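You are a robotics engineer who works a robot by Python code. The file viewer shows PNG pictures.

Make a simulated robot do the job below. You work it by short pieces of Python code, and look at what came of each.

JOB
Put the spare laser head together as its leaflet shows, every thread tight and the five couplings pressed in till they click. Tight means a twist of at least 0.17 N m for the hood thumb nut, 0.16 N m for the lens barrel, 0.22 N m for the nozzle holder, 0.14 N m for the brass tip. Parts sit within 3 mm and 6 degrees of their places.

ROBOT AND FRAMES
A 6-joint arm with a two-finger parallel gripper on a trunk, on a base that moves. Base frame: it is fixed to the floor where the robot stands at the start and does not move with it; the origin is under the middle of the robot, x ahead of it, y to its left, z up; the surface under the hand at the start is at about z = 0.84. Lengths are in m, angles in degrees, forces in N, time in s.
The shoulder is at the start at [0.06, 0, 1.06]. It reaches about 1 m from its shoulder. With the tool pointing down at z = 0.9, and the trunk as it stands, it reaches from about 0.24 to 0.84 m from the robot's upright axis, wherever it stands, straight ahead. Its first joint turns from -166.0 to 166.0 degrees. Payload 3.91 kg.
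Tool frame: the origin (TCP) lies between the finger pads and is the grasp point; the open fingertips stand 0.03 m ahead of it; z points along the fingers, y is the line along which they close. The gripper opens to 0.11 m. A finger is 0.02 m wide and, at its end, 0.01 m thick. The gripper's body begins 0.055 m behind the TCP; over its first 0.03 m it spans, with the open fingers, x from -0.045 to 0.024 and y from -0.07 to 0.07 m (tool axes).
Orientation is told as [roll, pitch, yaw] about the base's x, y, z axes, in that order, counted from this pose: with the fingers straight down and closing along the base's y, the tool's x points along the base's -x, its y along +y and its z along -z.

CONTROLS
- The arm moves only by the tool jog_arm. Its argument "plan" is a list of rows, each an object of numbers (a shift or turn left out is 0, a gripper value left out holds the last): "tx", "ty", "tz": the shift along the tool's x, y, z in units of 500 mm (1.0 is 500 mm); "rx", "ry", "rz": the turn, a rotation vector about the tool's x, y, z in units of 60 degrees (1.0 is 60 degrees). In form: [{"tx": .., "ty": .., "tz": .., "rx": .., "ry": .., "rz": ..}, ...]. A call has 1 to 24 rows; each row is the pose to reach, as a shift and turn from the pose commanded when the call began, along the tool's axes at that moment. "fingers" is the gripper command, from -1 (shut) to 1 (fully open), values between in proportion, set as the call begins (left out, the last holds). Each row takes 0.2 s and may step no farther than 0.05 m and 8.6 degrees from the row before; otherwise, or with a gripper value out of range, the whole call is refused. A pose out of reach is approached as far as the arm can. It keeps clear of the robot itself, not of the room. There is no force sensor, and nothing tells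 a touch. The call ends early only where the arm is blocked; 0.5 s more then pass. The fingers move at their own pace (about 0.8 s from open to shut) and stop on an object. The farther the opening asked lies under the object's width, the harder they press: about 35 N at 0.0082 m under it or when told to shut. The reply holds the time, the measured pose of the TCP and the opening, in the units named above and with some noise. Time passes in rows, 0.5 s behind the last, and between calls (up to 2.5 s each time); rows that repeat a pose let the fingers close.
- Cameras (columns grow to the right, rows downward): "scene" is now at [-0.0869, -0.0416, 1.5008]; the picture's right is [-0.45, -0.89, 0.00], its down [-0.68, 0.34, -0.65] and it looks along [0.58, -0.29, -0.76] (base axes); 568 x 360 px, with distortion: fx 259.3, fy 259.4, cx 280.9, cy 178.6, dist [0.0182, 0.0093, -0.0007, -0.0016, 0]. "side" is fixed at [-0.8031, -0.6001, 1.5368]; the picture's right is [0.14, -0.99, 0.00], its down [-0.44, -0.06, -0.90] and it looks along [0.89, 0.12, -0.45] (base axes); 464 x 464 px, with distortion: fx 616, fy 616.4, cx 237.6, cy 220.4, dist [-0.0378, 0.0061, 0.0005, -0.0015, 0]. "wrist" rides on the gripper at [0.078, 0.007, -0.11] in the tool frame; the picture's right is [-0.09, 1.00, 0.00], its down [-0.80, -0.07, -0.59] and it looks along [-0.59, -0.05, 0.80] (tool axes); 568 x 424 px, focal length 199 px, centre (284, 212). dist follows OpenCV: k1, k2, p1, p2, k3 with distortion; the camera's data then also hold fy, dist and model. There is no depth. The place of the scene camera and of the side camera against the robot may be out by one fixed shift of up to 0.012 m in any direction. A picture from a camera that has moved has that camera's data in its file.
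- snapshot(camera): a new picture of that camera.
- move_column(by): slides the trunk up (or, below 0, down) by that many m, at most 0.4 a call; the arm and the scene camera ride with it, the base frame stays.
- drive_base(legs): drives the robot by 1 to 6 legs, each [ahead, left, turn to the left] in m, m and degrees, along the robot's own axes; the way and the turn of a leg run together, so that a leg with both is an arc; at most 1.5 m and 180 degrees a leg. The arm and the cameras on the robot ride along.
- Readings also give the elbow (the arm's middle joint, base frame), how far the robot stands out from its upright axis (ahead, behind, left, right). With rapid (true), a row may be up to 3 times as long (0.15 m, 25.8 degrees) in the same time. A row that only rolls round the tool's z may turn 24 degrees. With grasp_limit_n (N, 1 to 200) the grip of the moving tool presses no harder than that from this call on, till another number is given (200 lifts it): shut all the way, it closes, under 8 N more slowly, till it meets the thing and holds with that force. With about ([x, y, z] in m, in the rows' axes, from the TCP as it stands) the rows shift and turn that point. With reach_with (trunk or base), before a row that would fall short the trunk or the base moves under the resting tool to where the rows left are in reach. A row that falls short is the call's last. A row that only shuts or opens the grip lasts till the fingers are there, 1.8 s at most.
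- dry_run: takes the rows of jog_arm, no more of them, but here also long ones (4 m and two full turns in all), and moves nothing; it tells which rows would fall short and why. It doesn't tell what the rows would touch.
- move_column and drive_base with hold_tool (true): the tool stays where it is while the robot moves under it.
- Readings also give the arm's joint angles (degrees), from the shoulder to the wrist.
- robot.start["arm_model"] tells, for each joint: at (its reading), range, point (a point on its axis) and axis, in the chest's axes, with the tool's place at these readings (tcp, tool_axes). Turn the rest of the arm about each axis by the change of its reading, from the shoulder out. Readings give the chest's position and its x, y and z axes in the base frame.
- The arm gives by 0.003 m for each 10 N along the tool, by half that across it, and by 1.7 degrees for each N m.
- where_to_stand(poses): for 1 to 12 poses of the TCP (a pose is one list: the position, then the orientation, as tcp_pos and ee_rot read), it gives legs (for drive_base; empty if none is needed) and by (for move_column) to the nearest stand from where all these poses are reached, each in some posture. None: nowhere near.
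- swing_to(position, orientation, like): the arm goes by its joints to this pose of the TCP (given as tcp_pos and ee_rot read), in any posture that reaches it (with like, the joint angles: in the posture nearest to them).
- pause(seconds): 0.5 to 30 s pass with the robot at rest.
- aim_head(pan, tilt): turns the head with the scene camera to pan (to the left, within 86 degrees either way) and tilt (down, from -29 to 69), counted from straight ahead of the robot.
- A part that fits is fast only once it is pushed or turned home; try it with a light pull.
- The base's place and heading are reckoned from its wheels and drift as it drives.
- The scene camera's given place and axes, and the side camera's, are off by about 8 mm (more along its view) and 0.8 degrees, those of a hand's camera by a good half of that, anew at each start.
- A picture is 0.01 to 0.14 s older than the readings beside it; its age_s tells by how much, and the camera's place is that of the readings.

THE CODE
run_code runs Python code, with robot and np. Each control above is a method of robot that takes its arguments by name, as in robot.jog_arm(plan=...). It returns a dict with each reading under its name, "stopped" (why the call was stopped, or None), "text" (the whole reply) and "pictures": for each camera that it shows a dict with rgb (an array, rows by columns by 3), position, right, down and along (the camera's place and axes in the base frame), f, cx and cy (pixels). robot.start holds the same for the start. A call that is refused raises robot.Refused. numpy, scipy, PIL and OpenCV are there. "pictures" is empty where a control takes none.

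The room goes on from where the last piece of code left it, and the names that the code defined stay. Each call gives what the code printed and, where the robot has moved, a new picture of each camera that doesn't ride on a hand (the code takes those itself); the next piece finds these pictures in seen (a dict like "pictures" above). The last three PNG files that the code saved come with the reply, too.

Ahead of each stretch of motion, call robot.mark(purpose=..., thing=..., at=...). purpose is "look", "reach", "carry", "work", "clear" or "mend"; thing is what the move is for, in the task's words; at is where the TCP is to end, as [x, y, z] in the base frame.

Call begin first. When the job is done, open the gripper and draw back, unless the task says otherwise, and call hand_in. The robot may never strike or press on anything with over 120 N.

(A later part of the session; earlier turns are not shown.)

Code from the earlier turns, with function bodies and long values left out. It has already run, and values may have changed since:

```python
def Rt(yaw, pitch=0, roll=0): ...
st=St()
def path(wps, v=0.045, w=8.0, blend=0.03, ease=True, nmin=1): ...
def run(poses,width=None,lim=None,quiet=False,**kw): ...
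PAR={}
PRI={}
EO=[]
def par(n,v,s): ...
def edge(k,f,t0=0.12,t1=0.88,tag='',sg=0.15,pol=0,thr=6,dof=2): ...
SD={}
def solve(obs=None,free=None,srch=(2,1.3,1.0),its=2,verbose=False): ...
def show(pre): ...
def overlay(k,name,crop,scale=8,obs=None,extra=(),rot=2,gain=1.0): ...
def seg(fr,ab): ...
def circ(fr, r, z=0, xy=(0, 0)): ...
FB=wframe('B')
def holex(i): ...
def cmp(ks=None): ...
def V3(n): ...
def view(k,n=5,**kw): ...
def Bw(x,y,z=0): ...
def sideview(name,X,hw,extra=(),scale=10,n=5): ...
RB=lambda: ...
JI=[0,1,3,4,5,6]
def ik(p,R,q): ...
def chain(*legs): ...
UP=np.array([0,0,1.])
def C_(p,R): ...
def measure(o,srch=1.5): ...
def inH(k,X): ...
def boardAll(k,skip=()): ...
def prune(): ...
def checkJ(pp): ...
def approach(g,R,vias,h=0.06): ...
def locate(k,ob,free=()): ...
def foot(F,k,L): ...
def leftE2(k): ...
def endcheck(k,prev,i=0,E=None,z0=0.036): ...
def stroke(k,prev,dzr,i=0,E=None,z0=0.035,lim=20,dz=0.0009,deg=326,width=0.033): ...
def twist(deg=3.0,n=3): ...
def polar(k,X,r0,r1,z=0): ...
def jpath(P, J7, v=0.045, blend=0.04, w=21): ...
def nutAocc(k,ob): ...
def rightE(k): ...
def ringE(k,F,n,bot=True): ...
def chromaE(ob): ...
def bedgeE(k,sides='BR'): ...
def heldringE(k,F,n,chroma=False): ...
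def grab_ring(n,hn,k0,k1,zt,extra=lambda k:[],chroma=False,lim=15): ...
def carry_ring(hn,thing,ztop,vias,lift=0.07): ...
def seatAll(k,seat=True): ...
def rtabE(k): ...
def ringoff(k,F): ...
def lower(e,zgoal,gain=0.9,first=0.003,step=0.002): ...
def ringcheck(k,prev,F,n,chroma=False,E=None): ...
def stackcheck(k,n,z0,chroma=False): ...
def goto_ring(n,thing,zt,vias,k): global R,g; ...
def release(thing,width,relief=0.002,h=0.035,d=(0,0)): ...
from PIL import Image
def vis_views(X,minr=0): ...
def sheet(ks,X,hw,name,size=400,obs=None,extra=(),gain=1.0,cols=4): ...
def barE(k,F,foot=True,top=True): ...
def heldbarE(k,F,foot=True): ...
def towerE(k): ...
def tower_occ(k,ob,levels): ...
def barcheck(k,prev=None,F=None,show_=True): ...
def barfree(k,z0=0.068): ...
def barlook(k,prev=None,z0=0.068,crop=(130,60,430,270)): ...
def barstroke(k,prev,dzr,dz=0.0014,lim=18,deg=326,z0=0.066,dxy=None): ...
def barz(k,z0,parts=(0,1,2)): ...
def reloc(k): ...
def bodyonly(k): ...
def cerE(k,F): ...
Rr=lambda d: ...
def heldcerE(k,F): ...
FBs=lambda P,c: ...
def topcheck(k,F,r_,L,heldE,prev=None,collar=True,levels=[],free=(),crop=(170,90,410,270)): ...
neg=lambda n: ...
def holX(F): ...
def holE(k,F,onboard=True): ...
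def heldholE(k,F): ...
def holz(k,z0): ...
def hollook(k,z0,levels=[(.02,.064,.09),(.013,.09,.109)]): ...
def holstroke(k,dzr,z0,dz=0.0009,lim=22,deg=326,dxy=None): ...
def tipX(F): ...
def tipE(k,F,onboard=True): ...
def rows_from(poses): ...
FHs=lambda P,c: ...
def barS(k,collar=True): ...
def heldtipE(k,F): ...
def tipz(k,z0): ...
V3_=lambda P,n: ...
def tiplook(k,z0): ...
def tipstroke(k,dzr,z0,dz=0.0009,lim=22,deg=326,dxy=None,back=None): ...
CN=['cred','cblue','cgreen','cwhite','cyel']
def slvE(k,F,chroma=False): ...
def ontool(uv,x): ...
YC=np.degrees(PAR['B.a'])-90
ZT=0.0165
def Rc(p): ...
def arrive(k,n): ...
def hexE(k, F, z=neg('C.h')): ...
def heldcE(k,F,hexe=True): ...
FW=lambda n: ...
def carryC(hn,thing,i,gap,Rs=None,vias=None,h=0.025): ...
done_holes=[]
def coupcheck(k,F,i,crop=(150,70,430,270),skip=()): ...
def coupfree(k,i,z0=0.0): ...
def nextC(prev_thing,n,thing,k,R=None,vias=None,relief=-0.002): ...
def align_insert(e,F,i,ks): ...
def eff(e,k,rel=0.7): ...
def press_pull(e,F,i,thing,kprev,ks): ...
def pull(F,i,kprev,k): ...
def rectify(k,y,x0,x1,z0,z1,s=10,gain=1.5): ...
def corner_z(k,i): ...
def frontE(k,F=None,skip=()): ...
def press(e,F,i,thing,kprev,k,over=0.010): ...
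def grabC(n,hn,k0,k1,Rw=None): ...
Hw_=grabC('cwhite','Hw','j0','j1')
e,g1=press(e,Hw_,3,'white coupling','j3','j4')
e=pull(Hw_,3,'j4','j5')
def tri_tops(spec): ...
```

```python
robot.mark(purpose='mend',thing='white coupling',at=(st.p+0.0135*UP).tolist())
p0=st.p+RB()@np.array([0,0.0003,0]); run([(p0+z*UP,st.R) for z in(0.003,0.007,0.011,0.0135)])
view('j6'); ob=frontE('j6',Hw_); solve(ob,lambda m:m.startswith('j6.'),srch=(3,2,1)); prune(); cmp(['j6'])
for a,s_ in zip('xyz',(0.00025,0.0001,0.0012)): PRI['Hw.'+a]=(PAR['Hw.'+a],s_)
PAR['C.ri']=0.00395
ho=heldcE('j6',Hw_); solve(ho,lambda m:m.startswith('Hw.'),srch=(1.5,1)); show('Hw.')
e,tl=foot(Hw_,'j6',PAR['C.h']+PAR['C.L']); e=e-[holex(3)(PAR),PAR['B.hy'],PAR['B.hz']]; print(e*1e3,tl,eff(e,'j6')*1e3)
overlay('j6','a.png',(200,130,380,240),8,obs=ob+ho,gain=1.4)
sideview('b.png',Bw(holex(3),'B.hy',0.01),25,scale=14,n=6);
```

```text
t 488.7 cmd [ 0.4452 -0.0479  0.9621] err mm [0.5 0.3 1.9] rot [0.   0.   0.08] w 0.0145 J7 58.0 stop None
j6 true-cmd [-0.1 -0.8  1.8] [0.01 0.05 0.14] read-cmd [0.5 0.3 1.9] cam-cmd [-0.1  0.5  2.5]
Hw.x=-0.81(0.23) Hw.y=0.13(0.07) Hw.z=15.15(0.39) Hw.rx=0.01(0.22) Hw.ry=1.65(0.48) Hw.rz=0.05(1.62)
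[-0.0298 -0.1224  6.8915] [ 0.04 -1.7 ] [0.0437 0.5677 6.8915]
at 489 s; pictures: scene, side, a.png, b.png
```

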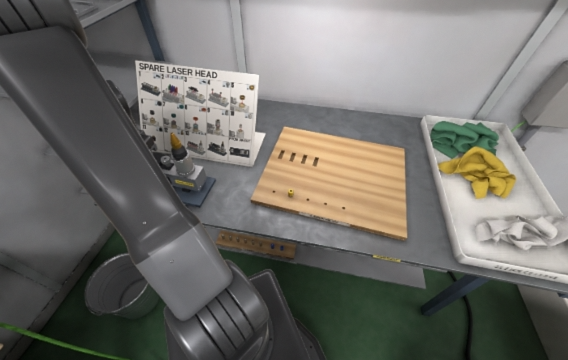

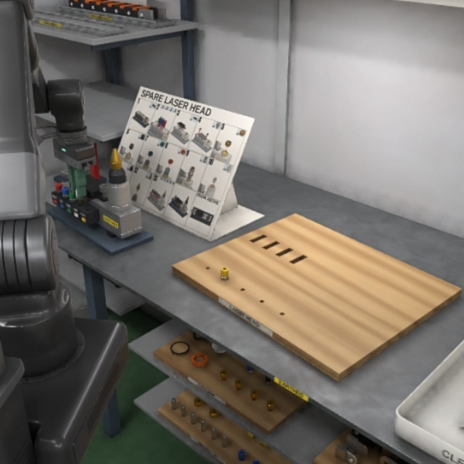

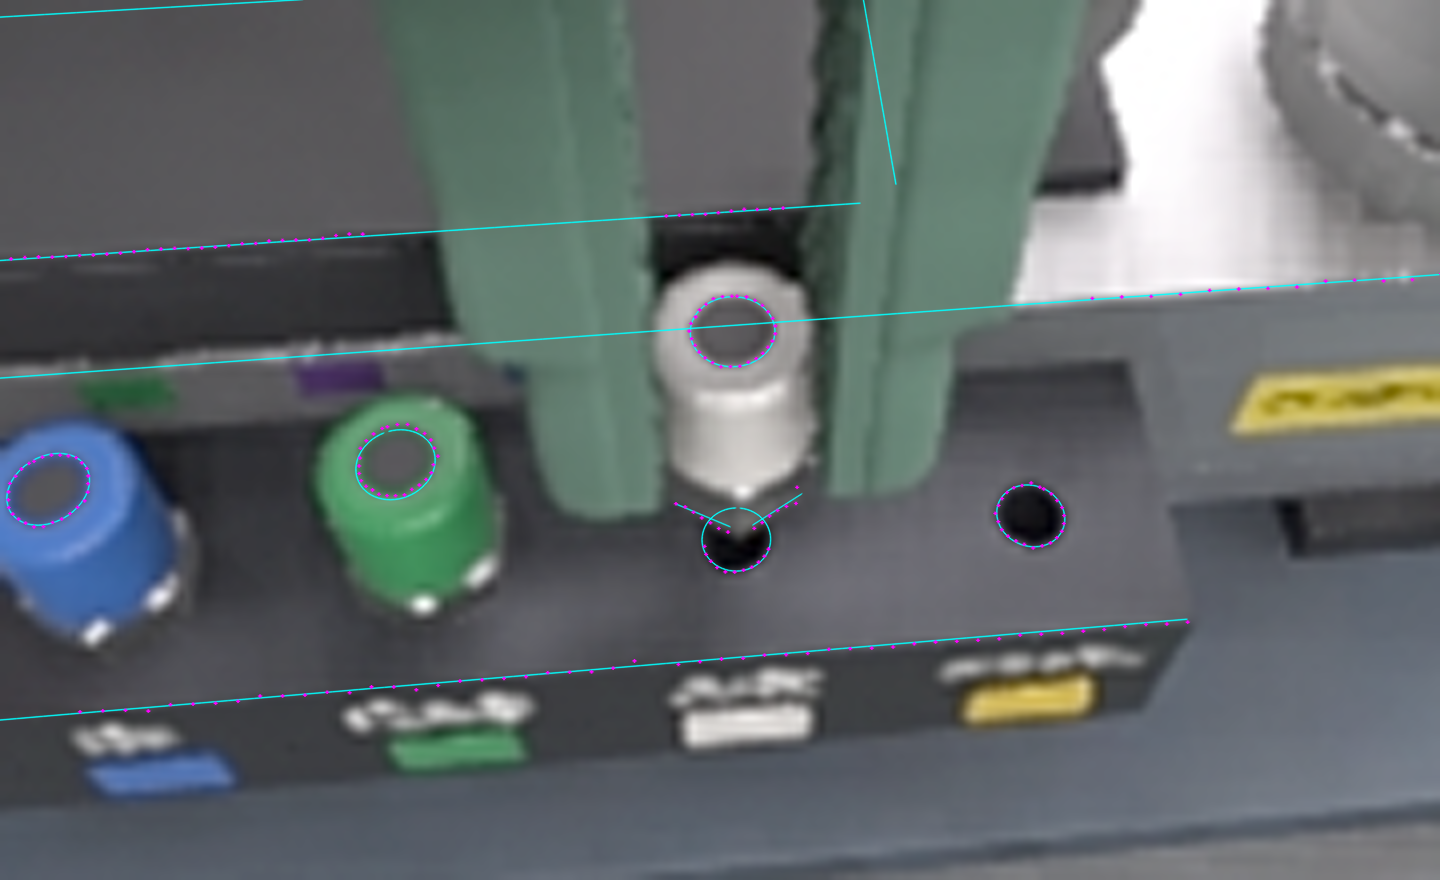

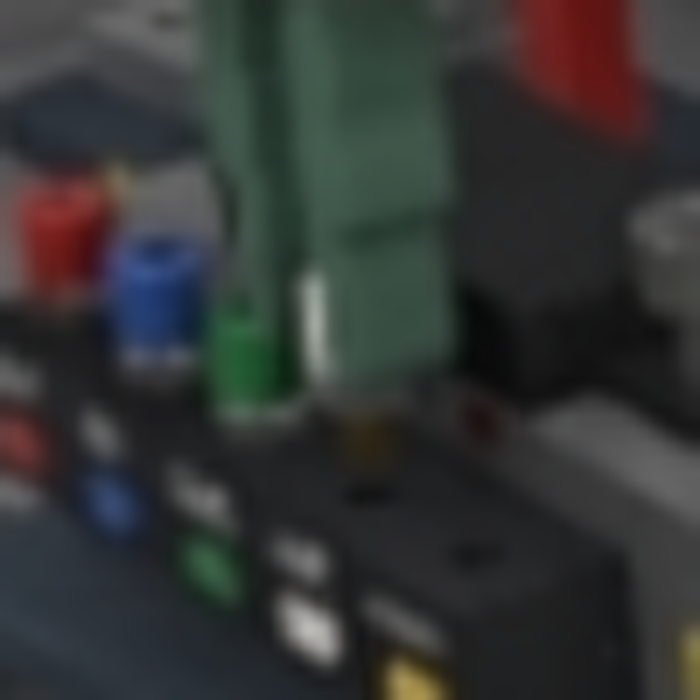

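```python
PAR['Hw.ry']=np.radians(0.2); PAR['Hw.z']=0.0153
robot.mark(purpose='mend',thing='white coupling',at=(st.p-0.019*UP).tolist())
p0=st.p.copy(); run([(p0-z*UP,st.R) for z in(0.002,0.0045,0.007,0.0095,0.012)])
e=coupcheck('j7',Hw_,3)
assert e[2]<-0.002
e,g1=press(e,Hw_,3,'white coupling','j7','j8',over=0.0103)
```

```text
t 490.0 cmd [ 0.4452 -0.0479  0.9501] err mm [-1.2  1.1  4.6] rot [-0.14 -0.02  0.08] w 0.0145 J7 58.3 stop None
j7 true-cmd [-0.7  0.2  3.3] [-0.19  0.02  0.13] read-cmd [-1.2  1.1  4.6] cam-cmd [-0.4 -0.1  3. ]
held residuals [np.float64(-0.03), np.float64(-0.06), np.float64(0.67)] hole n [('hole4', 25)]
j7 stem end vs hole mouth [ 0.206  -0.0443 -3.7652] hex gap 8.23 [ 0.18 -0.1 ]
t 491.5 cmd [ 0.4452 -0.0479  0.9348] err mm [-1.2  0.1  8.8] rot [-0.12 -0.16  0.08] w 0.0146 J7 58.1 stop None
j8 true-cmd [-0.8  0.2  9.7] [-0.14 -0.11  0.17] read-cmd [-1.2  0.1  8.8] cam-cmd [-0.4  0.6  9.3]
held residuals [np.float64(-0.08), np.float64(-0.32), np.float64(-0.01)] hole n [('hole4', 26)]
j8 stem end vs hole mouth [  0.263   -0.024  -12.6277] hex gap -0.63 [ 0.06 -0.03]
j8 coupling 3 gap if on axis 0.64 side 0.29 in hand [-0.77 -0.17 14.04]
hex corners [np.float64(7.54), np.float64(7.77), np.float64(8.19), np.float64(8.69)]
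at 492 s; pictures: scene, side, a.png
```

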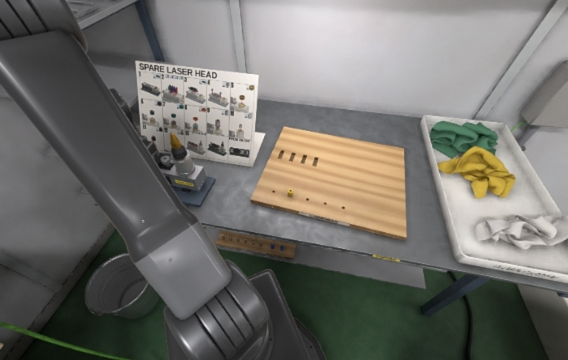

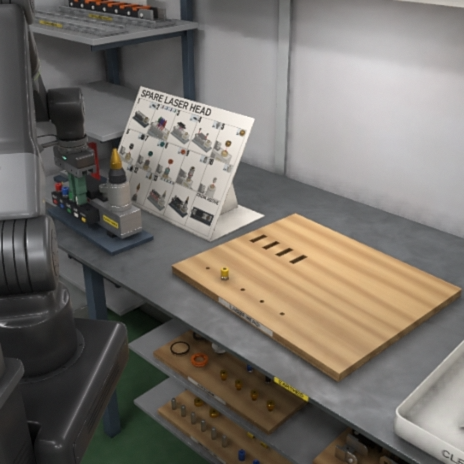

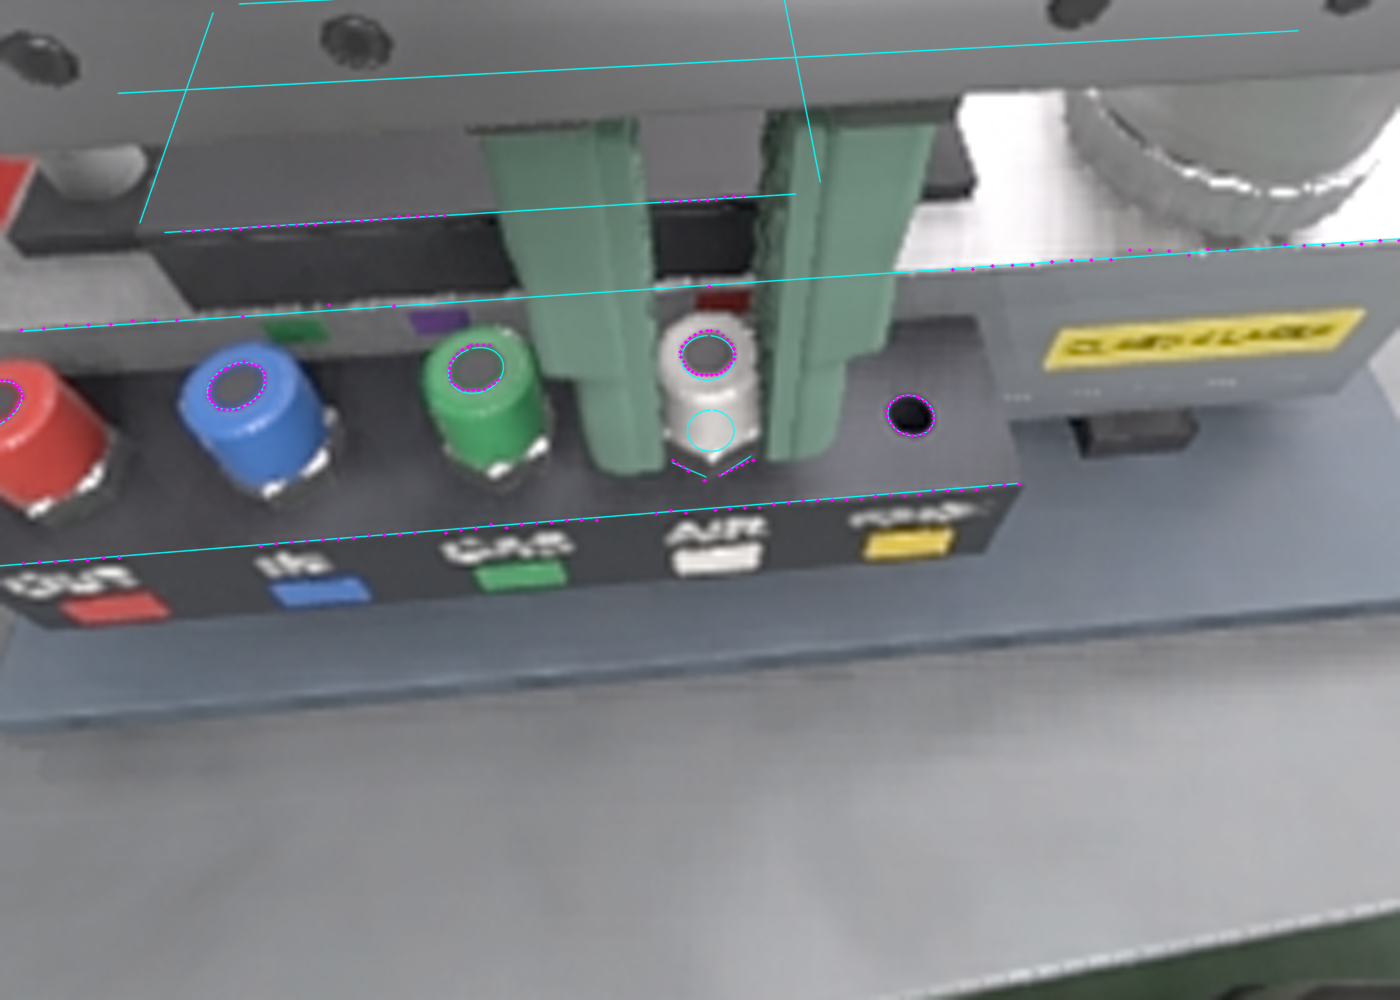

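```python
e=pull(Hw_,3,'j8','j9')
```

```text
t 492.6 cmd [ 0.4452 -0.0479  0.9473] err mm [-0.9  0.1 -3.6] rot [-0.03  0.28  0.08] w 0.0145 J7 58.0 stop None
j9 true-cmd [-0.5  0.1 -2.6] [-0.03  0.37  0.11] read-cmd [-0.9  0.1 -3.6] cam-cmd [-0.9  0.1 -1.9]
held residuals [np.float64(-0.07), np.float64(-0.3), np.float64(-0.05)] hole n [('hole4', 26)]
j9 stem end vs hole mouth [  0.1723   0.0622 -12.4792] hex gap -0.48 [ 0.27 -0.47]
j9 coupling 3 gap if on axis 1.10 side 0.35 in hand [-0.58 -0.22 13.72]
j9 coupling 2 gap if on axis 1.21 side -0.00 in hand [-0.64 33.82 13.46]
j9 coupling 1 gap if on axis 0.83 side 0.15 in hand [-0.71 67.86 13.69]
j9 coupling 0 gap if on axis 0.52 side 0.16 in hand [ -0.77 101.9   13.85]
at 493 s; pictures: scene, side, a.png
```

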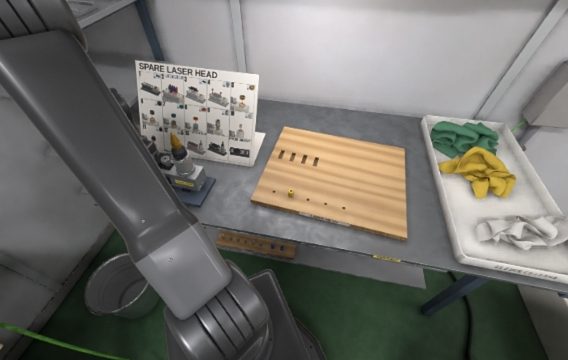

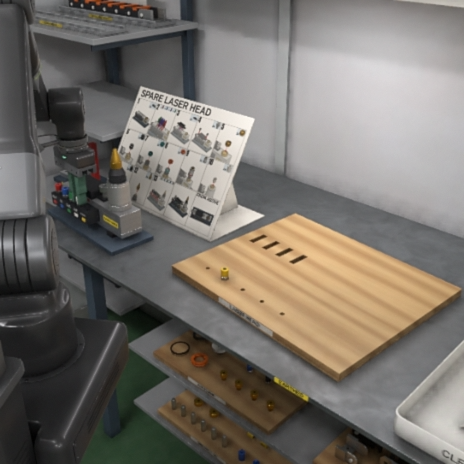

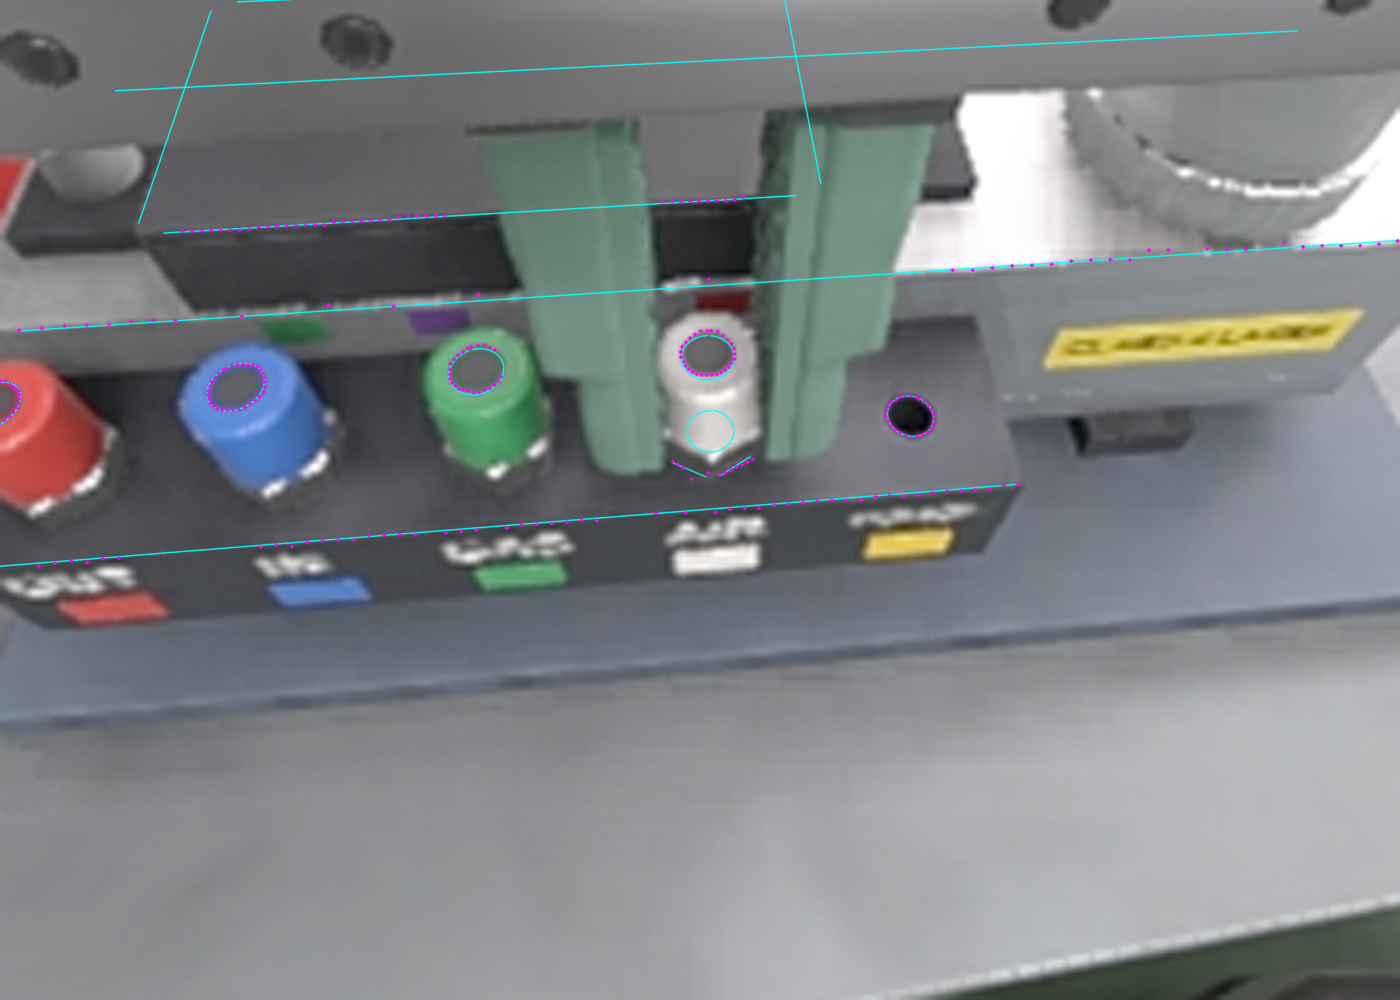

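```python
def tower_r(z): return np.interp(z,[0,.065,.0651,.085,.098,.111,.1425,.143],[.027,.025,.0195,.019,.013,.013,.0035,-1])
def surf(poly,z0,z1):
    poly=np.array(poly,float); P_=np.vstack([np.linspace(poly[j],poly[(j+1)%len(poly)],25) for j in range(len(poly))])
    return np.vstack([np.c_[P_,np.full(len(P_),z)] for z in np.linspace(z0,z1,10)])
hullH=np.vstack([surf([(.024,.062),(.024,-.062),(-.024,-.062),(-.045,-.02),(-.045,.02),(-.024,.062)],-.055,-.08),surf([(.03,.062),(.03,-.062),(-.03,-.062),(-.048,-.02),(-.048,.02),(-.03,.062)],-.08,-.125)])
boxH=surf([(.024,.07),(.024,-.07),(-.045,-.07),(-.045,.07)],-.055,-.125)
def clear(p,R,S):
    o,Rb=FB(PAR,None); Q=(p+S@R.T-o)@Rb; return (np.hypot(Q[:,0]-PAR['B.c'],Q[:,1])-tower_r(Q[:,2])).min()*1e3
for th,pt in[(0,0),(12,0),(16,0),(20,0),(16,6)]:
    R_=Rt(YC-th,pt); p_=Bw(holex(4),'B.hy',0.009)-R_@np.array([0,0,0.015]); print(th,pt,'hull %.1f box %.1f'%(clear(p_,R_,hullH),clear(p_,R_,boxH)))
```

```text
0 0 hull 3.2 box -16.1
12 0 hull 9.1 box -3.9
16 0 hull 10.3 box -0.3
20 0 hull 11.1 box 3.0
16 6 hull 17.1 box 7.4
at 493 s; pictures: none, as the robot has not moved
```

```python
RY=Rt(YC-16,6); g=V3('cyel')-RY@np.array([0,0,ZT]); p0=st.p.copy()
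print(np.round(ik(g,RY,np.array(st.last['joint angles'])[JI]),1))
robot.mark(purpose='clear',thing='white coupling',at=(p0+0.03*UP).tolist())
run([(p0-0.002*UP,st.R)]*2+[(p0+0.002*UP,st.R),(p0+0.014*UP,st.R),(p0+0.032*UP,st.R)],width=0.027)
done_holes.append(3); kk='y0r'
view(kk); ob=frontE(kk); solve(ob,lambda m:m.startswith(kk+'.'),srch=(3,2,1)); prune(); gap,ho=coupfree(kk,3); overlay(kk,'c.png',(150,70,430,270),4,obs=ob+ho,gain=1.4)
pp=approach(g,RY,[(Bw(0.07,0.105,0.075),Rt(YC-4,2)),(Bw(-0.10,0.10,0.07),Rt(YC-11,4))],h=0.055)
checkJ(pp); print('min clearance',min(clear(p,R_,boxH) for p,R_ in pp)); print(robot.dry_run(plan=rows_from(pp))['text'][:300])
```

```text
[ 31.7  37.8 110.2  -5.2  26.6  27.6]
t 494.1 cmd [ 0.4452 -0.0479  0.9793] err mm [-1.2  1.   1.9] rot [-0.28 -0.03  0.08] w 0.0275 J7 58.5 stop None
y0r coupling 3 gap if on axis 0.88 side 0.45 in hand [-1.    0.26 50.93]
rows 15 J7 27.0 68.0 J3 min 89.0
min clearance 21.99137081302679
every row is in reach
at 494 s; pictures: scene, side, c.png
```

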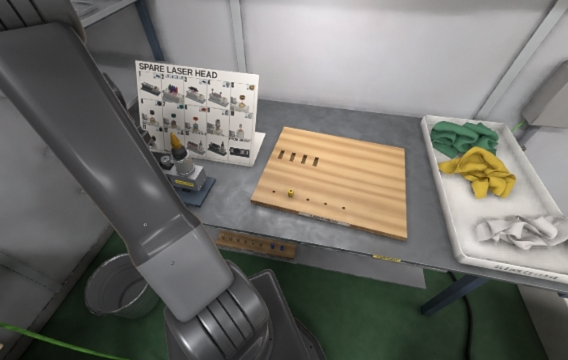

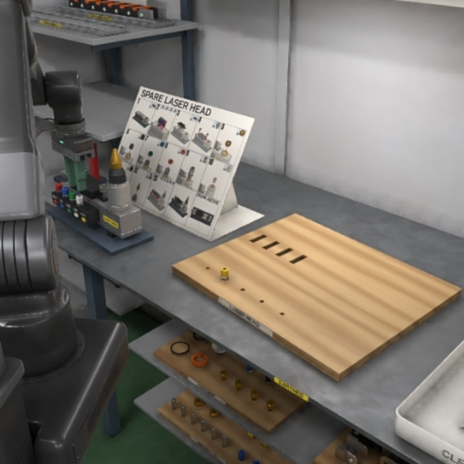

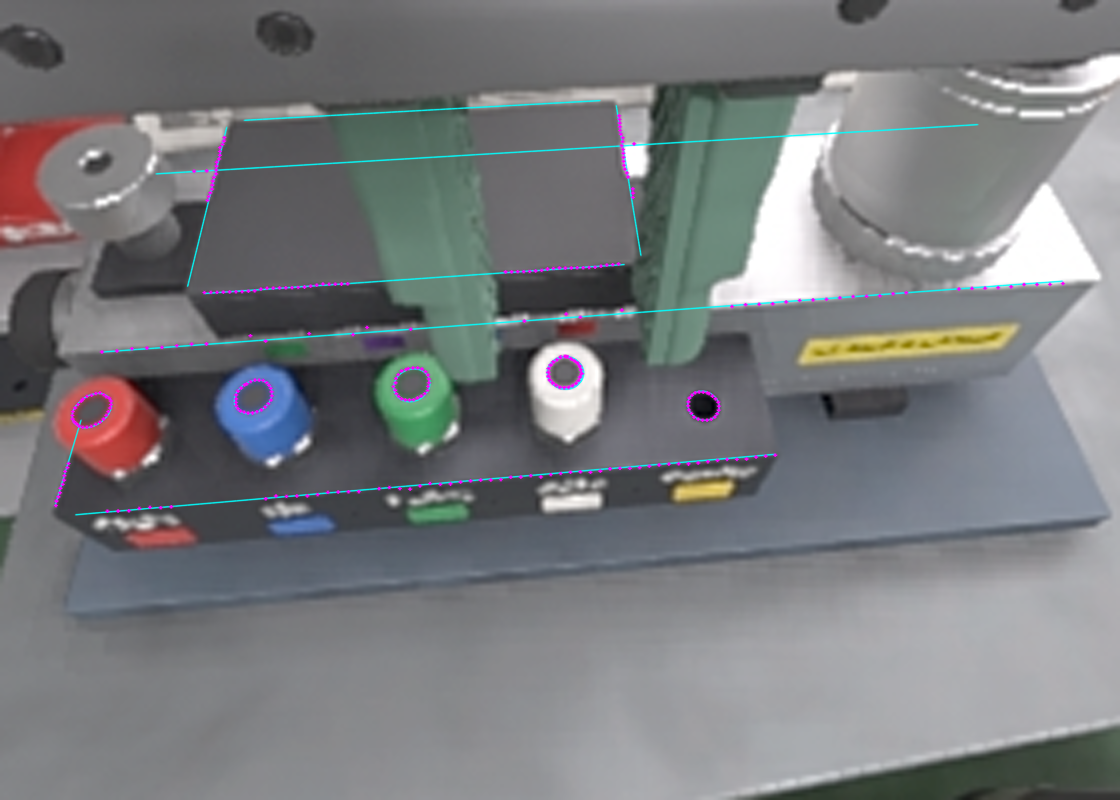

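```python
robot.mark(purpose='reach',thing='yellow coupling',at=g.tolist())
run(pp)
# the empty holes of the board serve as landmarks too
arrive('y0','cyel')
```

```text
t 498.2 cmd [ 0.2473 -0.4253  0.8981] err mm [ 0.1 -3.5  1.3] rot [0.24 0.17 0.08] w 0.0275 J7 26.7 stop None
y0 true-cmd [ 0.8 -3.8  1. ] [0.26 0.16 0.11] read-cmd [ 0.1 -3.5  1.3] cam-cmd [ 0.1 -2.9  1.3]
cyel in hand [ 3.5589  0.97   16.7717]
at 498 s; pictures: scene, side, a.png
```

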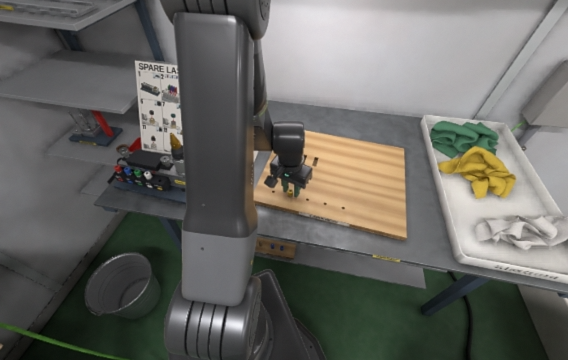

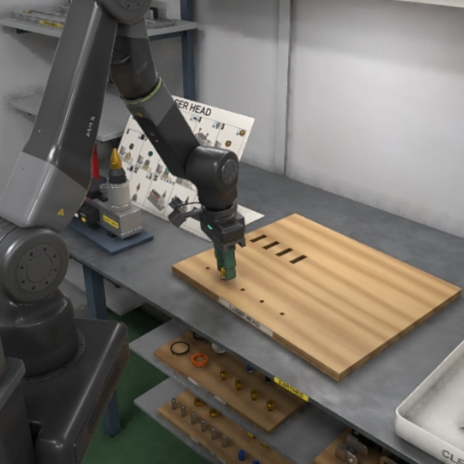

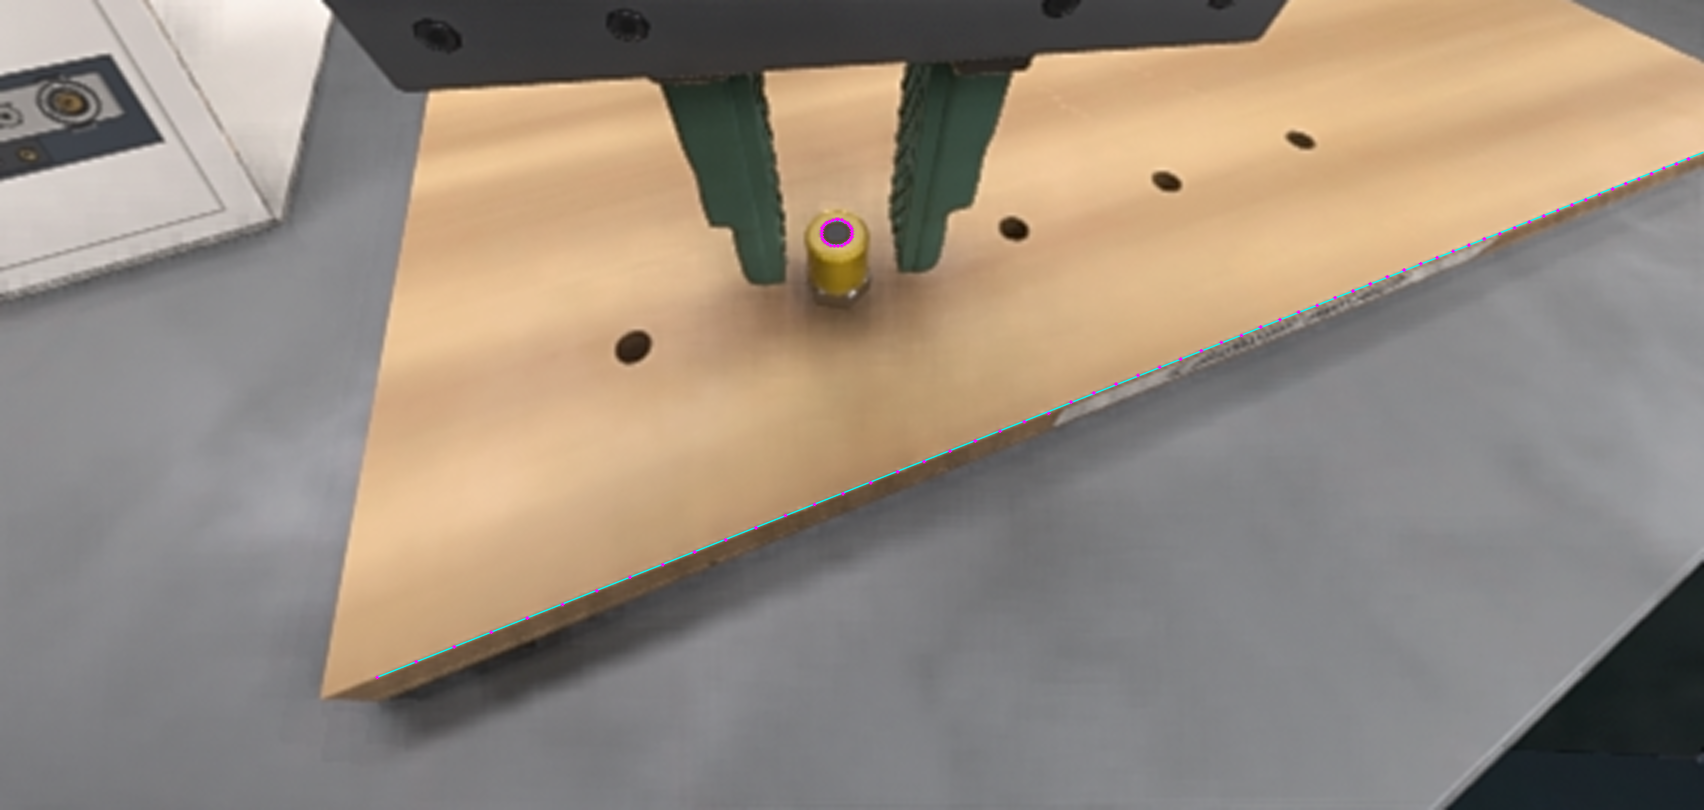

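```python
par('bh.r',0.004,0.0005)
for n in CN: 
    for a in 'xy': par('bh'+n+'.'+a,PAR[n+'.'+a],0.0005)
def bhE(k,ns): return [edge(k,circ(lambda P,c,n=n:(np.array([P['bh'+n+'.x'],P['bh'+n+'.y'],0.8589]),np.eye(3)),'bh.r'),0,0.98,'bh',pol=1,dof=3) for n in ns]
ob=bhE('f0',['cred'])+bhE('i0',['cred'])+bhE('j0',['cred','cblue','cgreen']); solve(ob,lambda m:m.startswith('bh'),srch=(2,1)); show('bh')
boardAll0=boardAll
boardAll=lambda k,skip=():boardAll0(k,skip)+bhE(k,['cred','cblue','cgreen','cwhite'])
ob=boardAll('y0')+bedgeE('y0','F'); locate('y0',ob); print(inH('y0',V3('cyel'))*1e3)
HEXA=np.radians(16)
def hexE(k,F,z=neg('C.h')):
    cs=lambda P,a:[P['C.rh']*np.cos(np.pi+HEXA+a),P['C.rh']*np.sin(np.pi+HEXA+a),z(P)]
    return [edge(k,seg(F,lambda P,s_=s_:[cs(P,0),cs(P,s_*np.pi/3)]),0.15,0.85,'hex',sg=0.25,thr=4) for s_ in(-1,1)]
Hy_=grabC('cyel','Hy','y0','y1')
```

```text
bh.r=4.39(0.04) bhcred.x=176.84(0.07) bhcred.y=-510.80(0.07) bhcblue.x=282.98(0.12) bhcblue.y=-384.96(0.10) bhcgreen.x=141.60(0.11) bhcgreen.y=-552.80(0.13) bhcwhite.x=212.17(0.00) bhcwhite.y=-468.75(0.00) bhcyel.x=247.80(0.00) bhcyel.y=-427.00(0.00)
y0 true-cmd [ 0.8 -4.   0.6] [0.28 0.16 0.11] read-cmd [ 0.1 -3.5  1.3] cam-cmd [ 0.1 -2.9  1.2]
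[ 3.6543  1.0763 16.3018]
t 499.0 cmd [ 0.2469 -0.4238  0.8978] err mm [ 1.5 -2.4  1.4] rot [0.24 0.17 0.08] w 0.0145 J7 26.9 stop None
y1 true-cmd [ 0.4 -3.3  0.7] [0.21 0.11 0.04] read-cmd [ 1.5 -2.4  1.4] cam-cmd [ 0.7 -3.4  2.3]
Hy.x=1.48(0.00) Hy.y=0.00(0.00) Hy.z=16.40(0.00) Hy.rx=0.00(0.00) Hy.ry=5.77(0.00) Hy.rz=0.00(0.00)
Hy.x=1.93(0.20) Hy.y=0.10(0.10) Hy.z=16.37(0.28) Hy.rx=-0.03(0.22) Hy.ry=6.12(0.49) Hy.rz=-0.05(1.53)
at 499 s; pictures: scene, side, b.png
```

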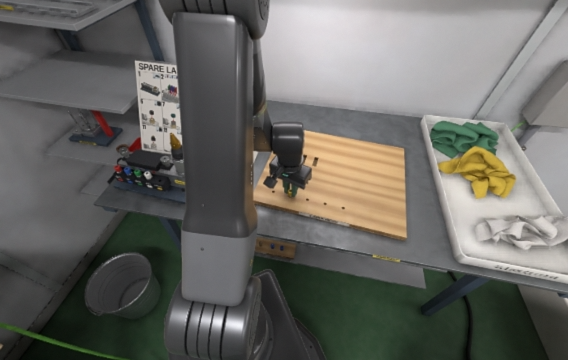

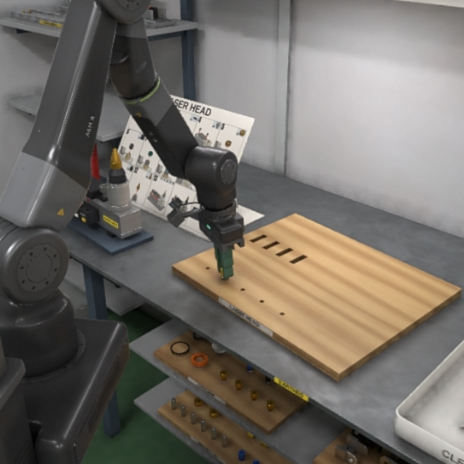

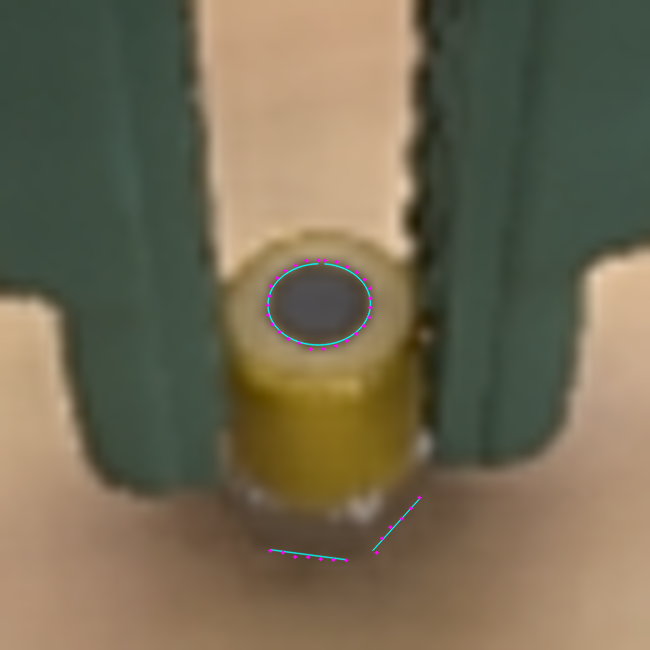

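```python
print('hw',PAR['B.hw'],'hood',PAR['D.hy'])
tg=Bw(holex(4),'B.hy',PAR['B.hz']+0.016+PAR['C.h'])-RY@V3('Hy'); p0=st.p.copy()
p0c=p0+np.array([0.0007,-0.0015,0])
pp=chain(lambda:path([(p0c+0.020*UP,st.R)],v=0.010,ease=False),
      lambda:path([(p0+0.065*UP,st.R),(Bw(-0.09,0.105,0.075),RY),(Bw(0.05,0.11,0.08),RY),(tg+0.028*UP+RB()@np.array([0,0.003,0]),RY),C_(tg+0.008*UP,RY)],blend=0.04),
      lambda:path([C_(tg,RY)],v=0.004,ease=False))
checkJ(pp); cl=[(round(clear(p,R_,boxH),1),round(clear(p,R_,hullH),1)) for p,R_ in pp]; print(cl)
assert min(c[0] for c in cl)>6
robot.mark(purpose='carry',thing='yellow coupling',at=(tg-0.016*UP).tolist())
run(pp)
e=coupcheck('y2',Hy_,4,crop=(190,70,470,270)); print('expected after settling',eff(e,'y2')*1e3)
sideview('b.png',Bw(holex(4),'B.hy',0.06),50,scale=8,n=6);
```

```text
hw 0.028203415462220417 hood 0.026777398425249222
rows 18 J7 27.0 83.0 J3 min 92.0
[(np.float64(218.7), np.float64(224.1)), (np.float64(219.2), np.float64(226.7)), (np.float64(219.7), np.float64(227.2)), (np.float64(225.4), np.float64(232.8)), (np.float64(204.2), np.float64(211.7)), (np.float64(168.3), np.float64(176.2)), (np.float64(135.9), np.float64(143.9)), (np.float64(108.5), np.float64(116.5)), (np.float64(82.1), np.float64(90.4)), (np.float64(57.5), np.float64(72.8)), (np.float64(43.9), np.float64(65.4)), (np.float64(51.8), np.float64(61.1)), (np.float64(65.5), np.float64(65.5)), (np.float64(57.1), np.float64(57.3)), (np.float64(19.3), np.float64(28.2)), (np.float64(11.6), np.float64(21.8)), (np.float64(11.6), np.float64(21.8)), (np.float64(11.6), np.float64(21.8))]
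t 503.4 cmd [ 0.4242 -0.0748  0.9619] err mm [-2.6  0.6 -0.3] rot [ 0.02  0.14 -0.03] w 0.0145 J7 79.4 stop None
y2 true-cmd [-2.1  0.3 -0.3] [-0.01  0.18 -0.  ] read-cmd [-2.6  0.6 -0.3] cam-cmd [-2.8 -0.3 -0.4]
held residuals [np.float64(-0.18), np.float64(1.35), np.float64(0.64)] hole n []
y2 stem end vs hole mouth [-0.6181  1.8427  3.3428] hex gap 15.34 [ 0.06 -0.25]
expected after settling [-0.2592  0.9362  3.3428]
at 503 s; pictures: scene, side, a.png, b.png
```

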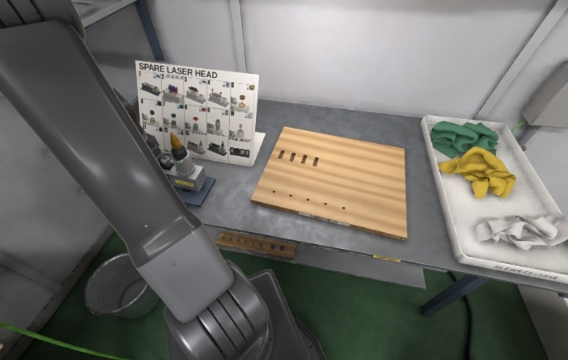

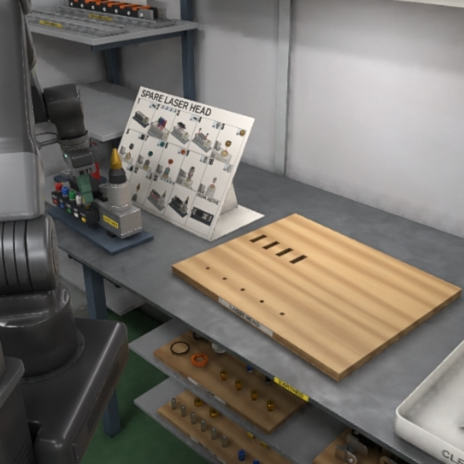

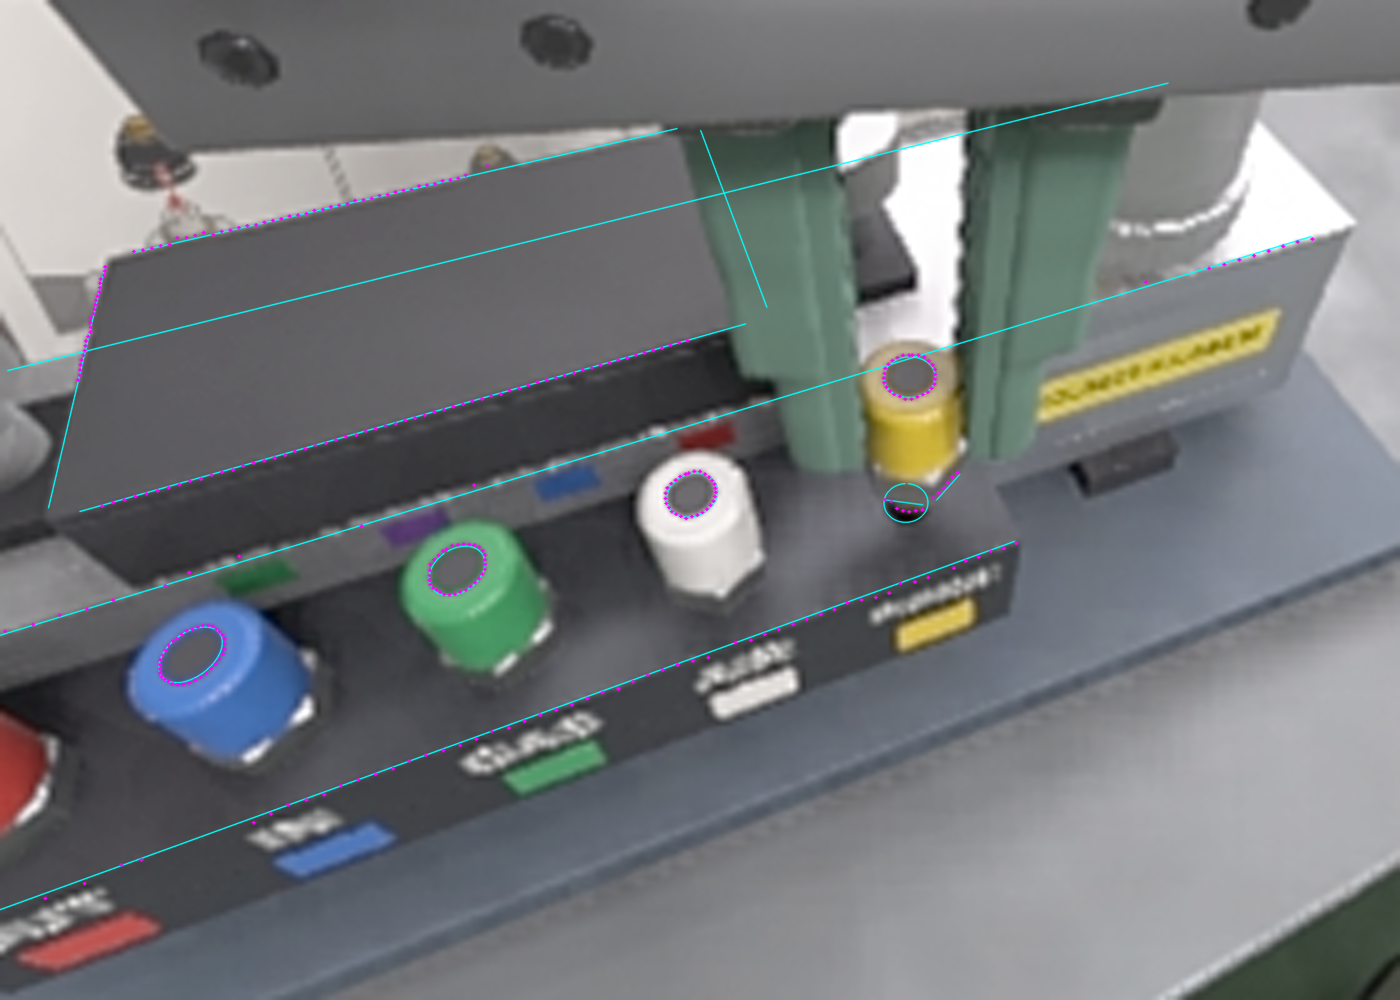

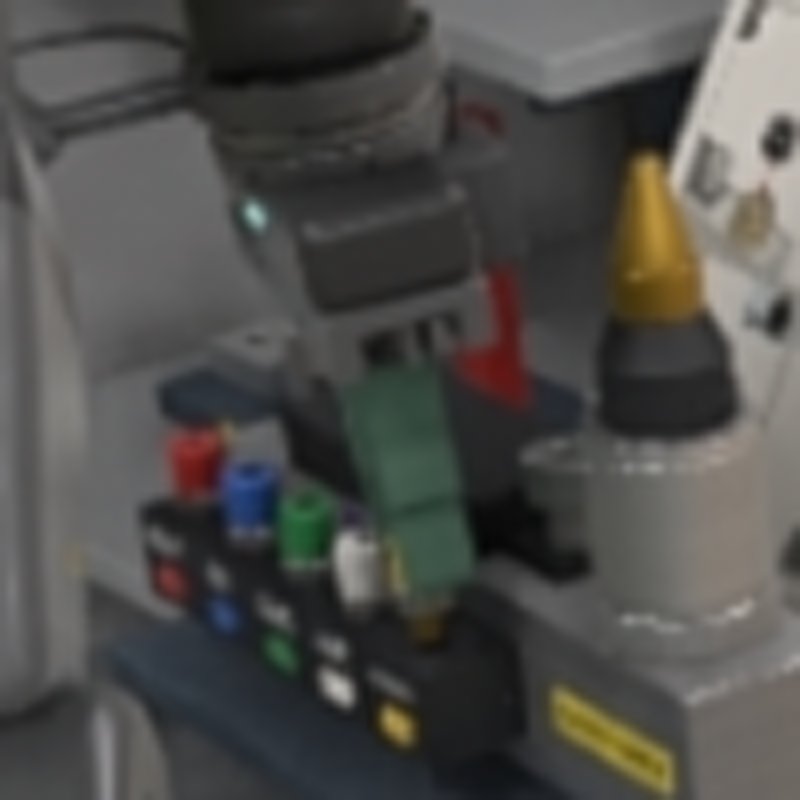

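```python
ex=[circ(Hy_,0.0035,-0.035),circ(FB,'B.hr','B.hz',(holex(4),'B.hy'))]
a=overlay('y2',None,(265,150,310,210),14,obs=[],gain=1.7);b=overlay('y2',None,(265,150,310,210),14,obs=[],extra=ex,gain=1.7);c=overlay('y1',None,(265,150,310,210),14,obs=[],gain=1.7)
Image.fromarray(np.hstack([c,a,b])).save('a.png')
```

```text
at 503 s; pictures: a.png
```

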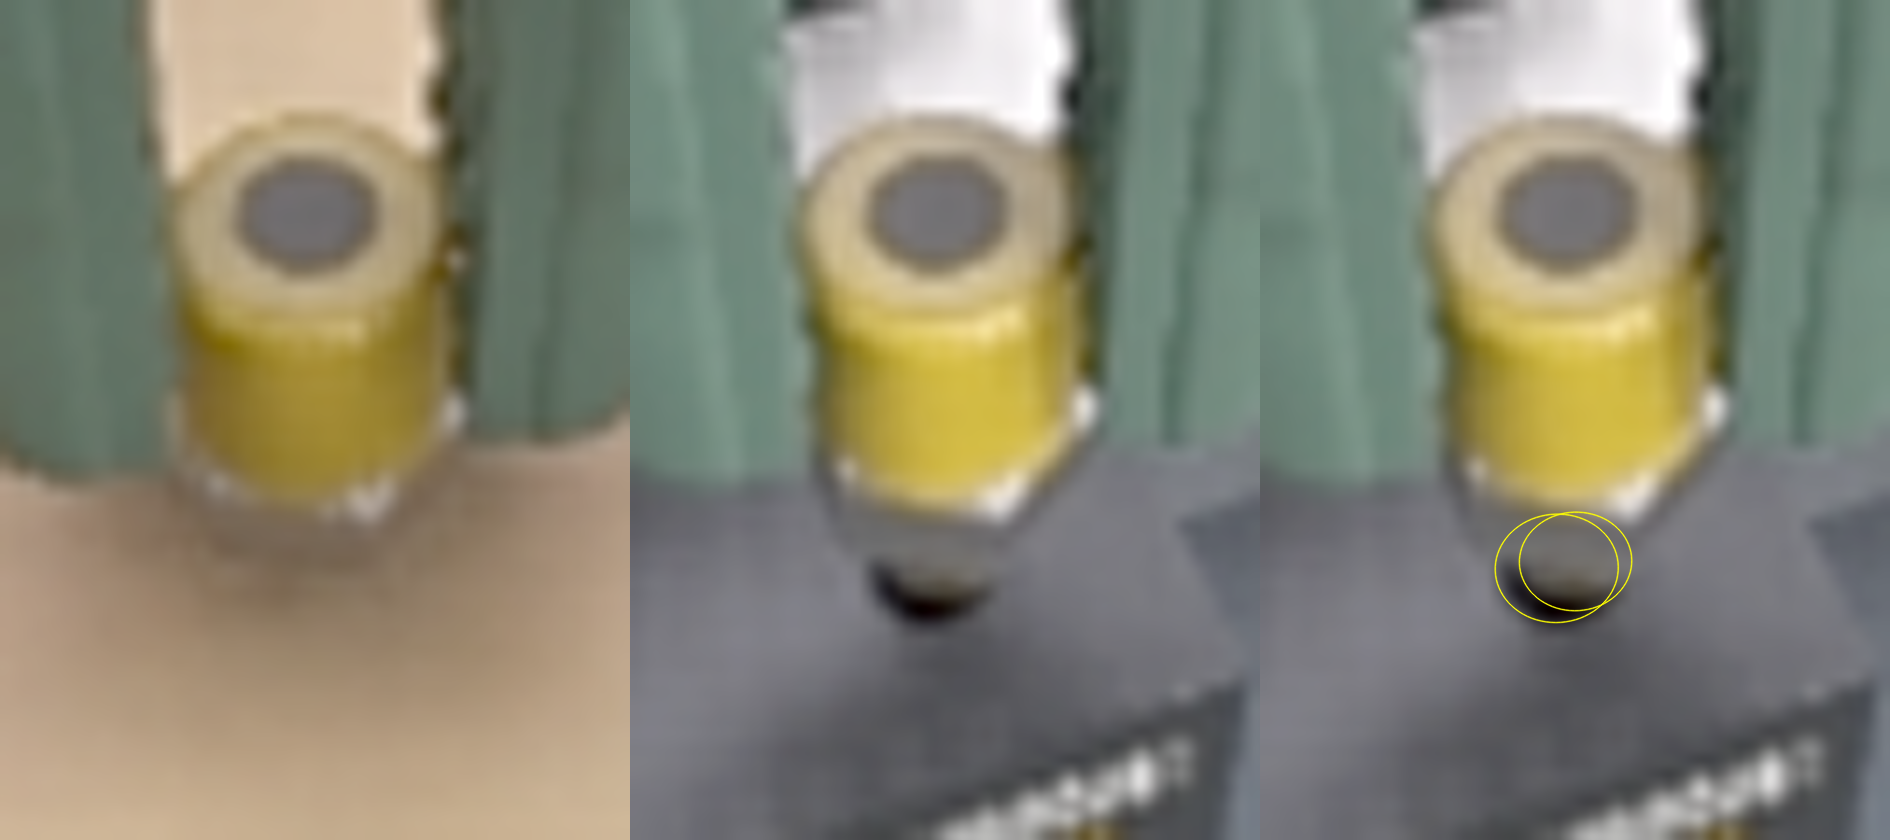

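```python
coupcheck0=coupcheck
coupcheck=lambda k,F,i,crop=(190,70,470,270),skip=():coupcheck0(k,F,i,crop,skip)
lower(eff(e,'y2',0.6),-0.0058,gain=1.0,first=0.002,step=0.002)
e=coupcheck('y3',Hy_,4)
```

```text
t 504.9 cmd [ 0.4252 -0.0753  0.9528] err mm [-0.8  0.8  1.6] rot [ 0.11  0.2  -0.03] w 0.0145 J7 79.2 stop None
y3 true-cmd [-1.4  0.   1.7] [0.14 0.22 0.03] read-cmd [-0.8  0.8  1.6] cam-cmd [-2.   1.   0.8]
held residuals [np.float64(0.01), np.float64(0.21), np.float64(-0.36)] hole n []
y3 stem end vs hole mouth [ 0.0487  0.1104 -3.8508] hex gap 8.15 [-0.03 -0.37]
at 505 s; pictures: scene, side, a.png
```

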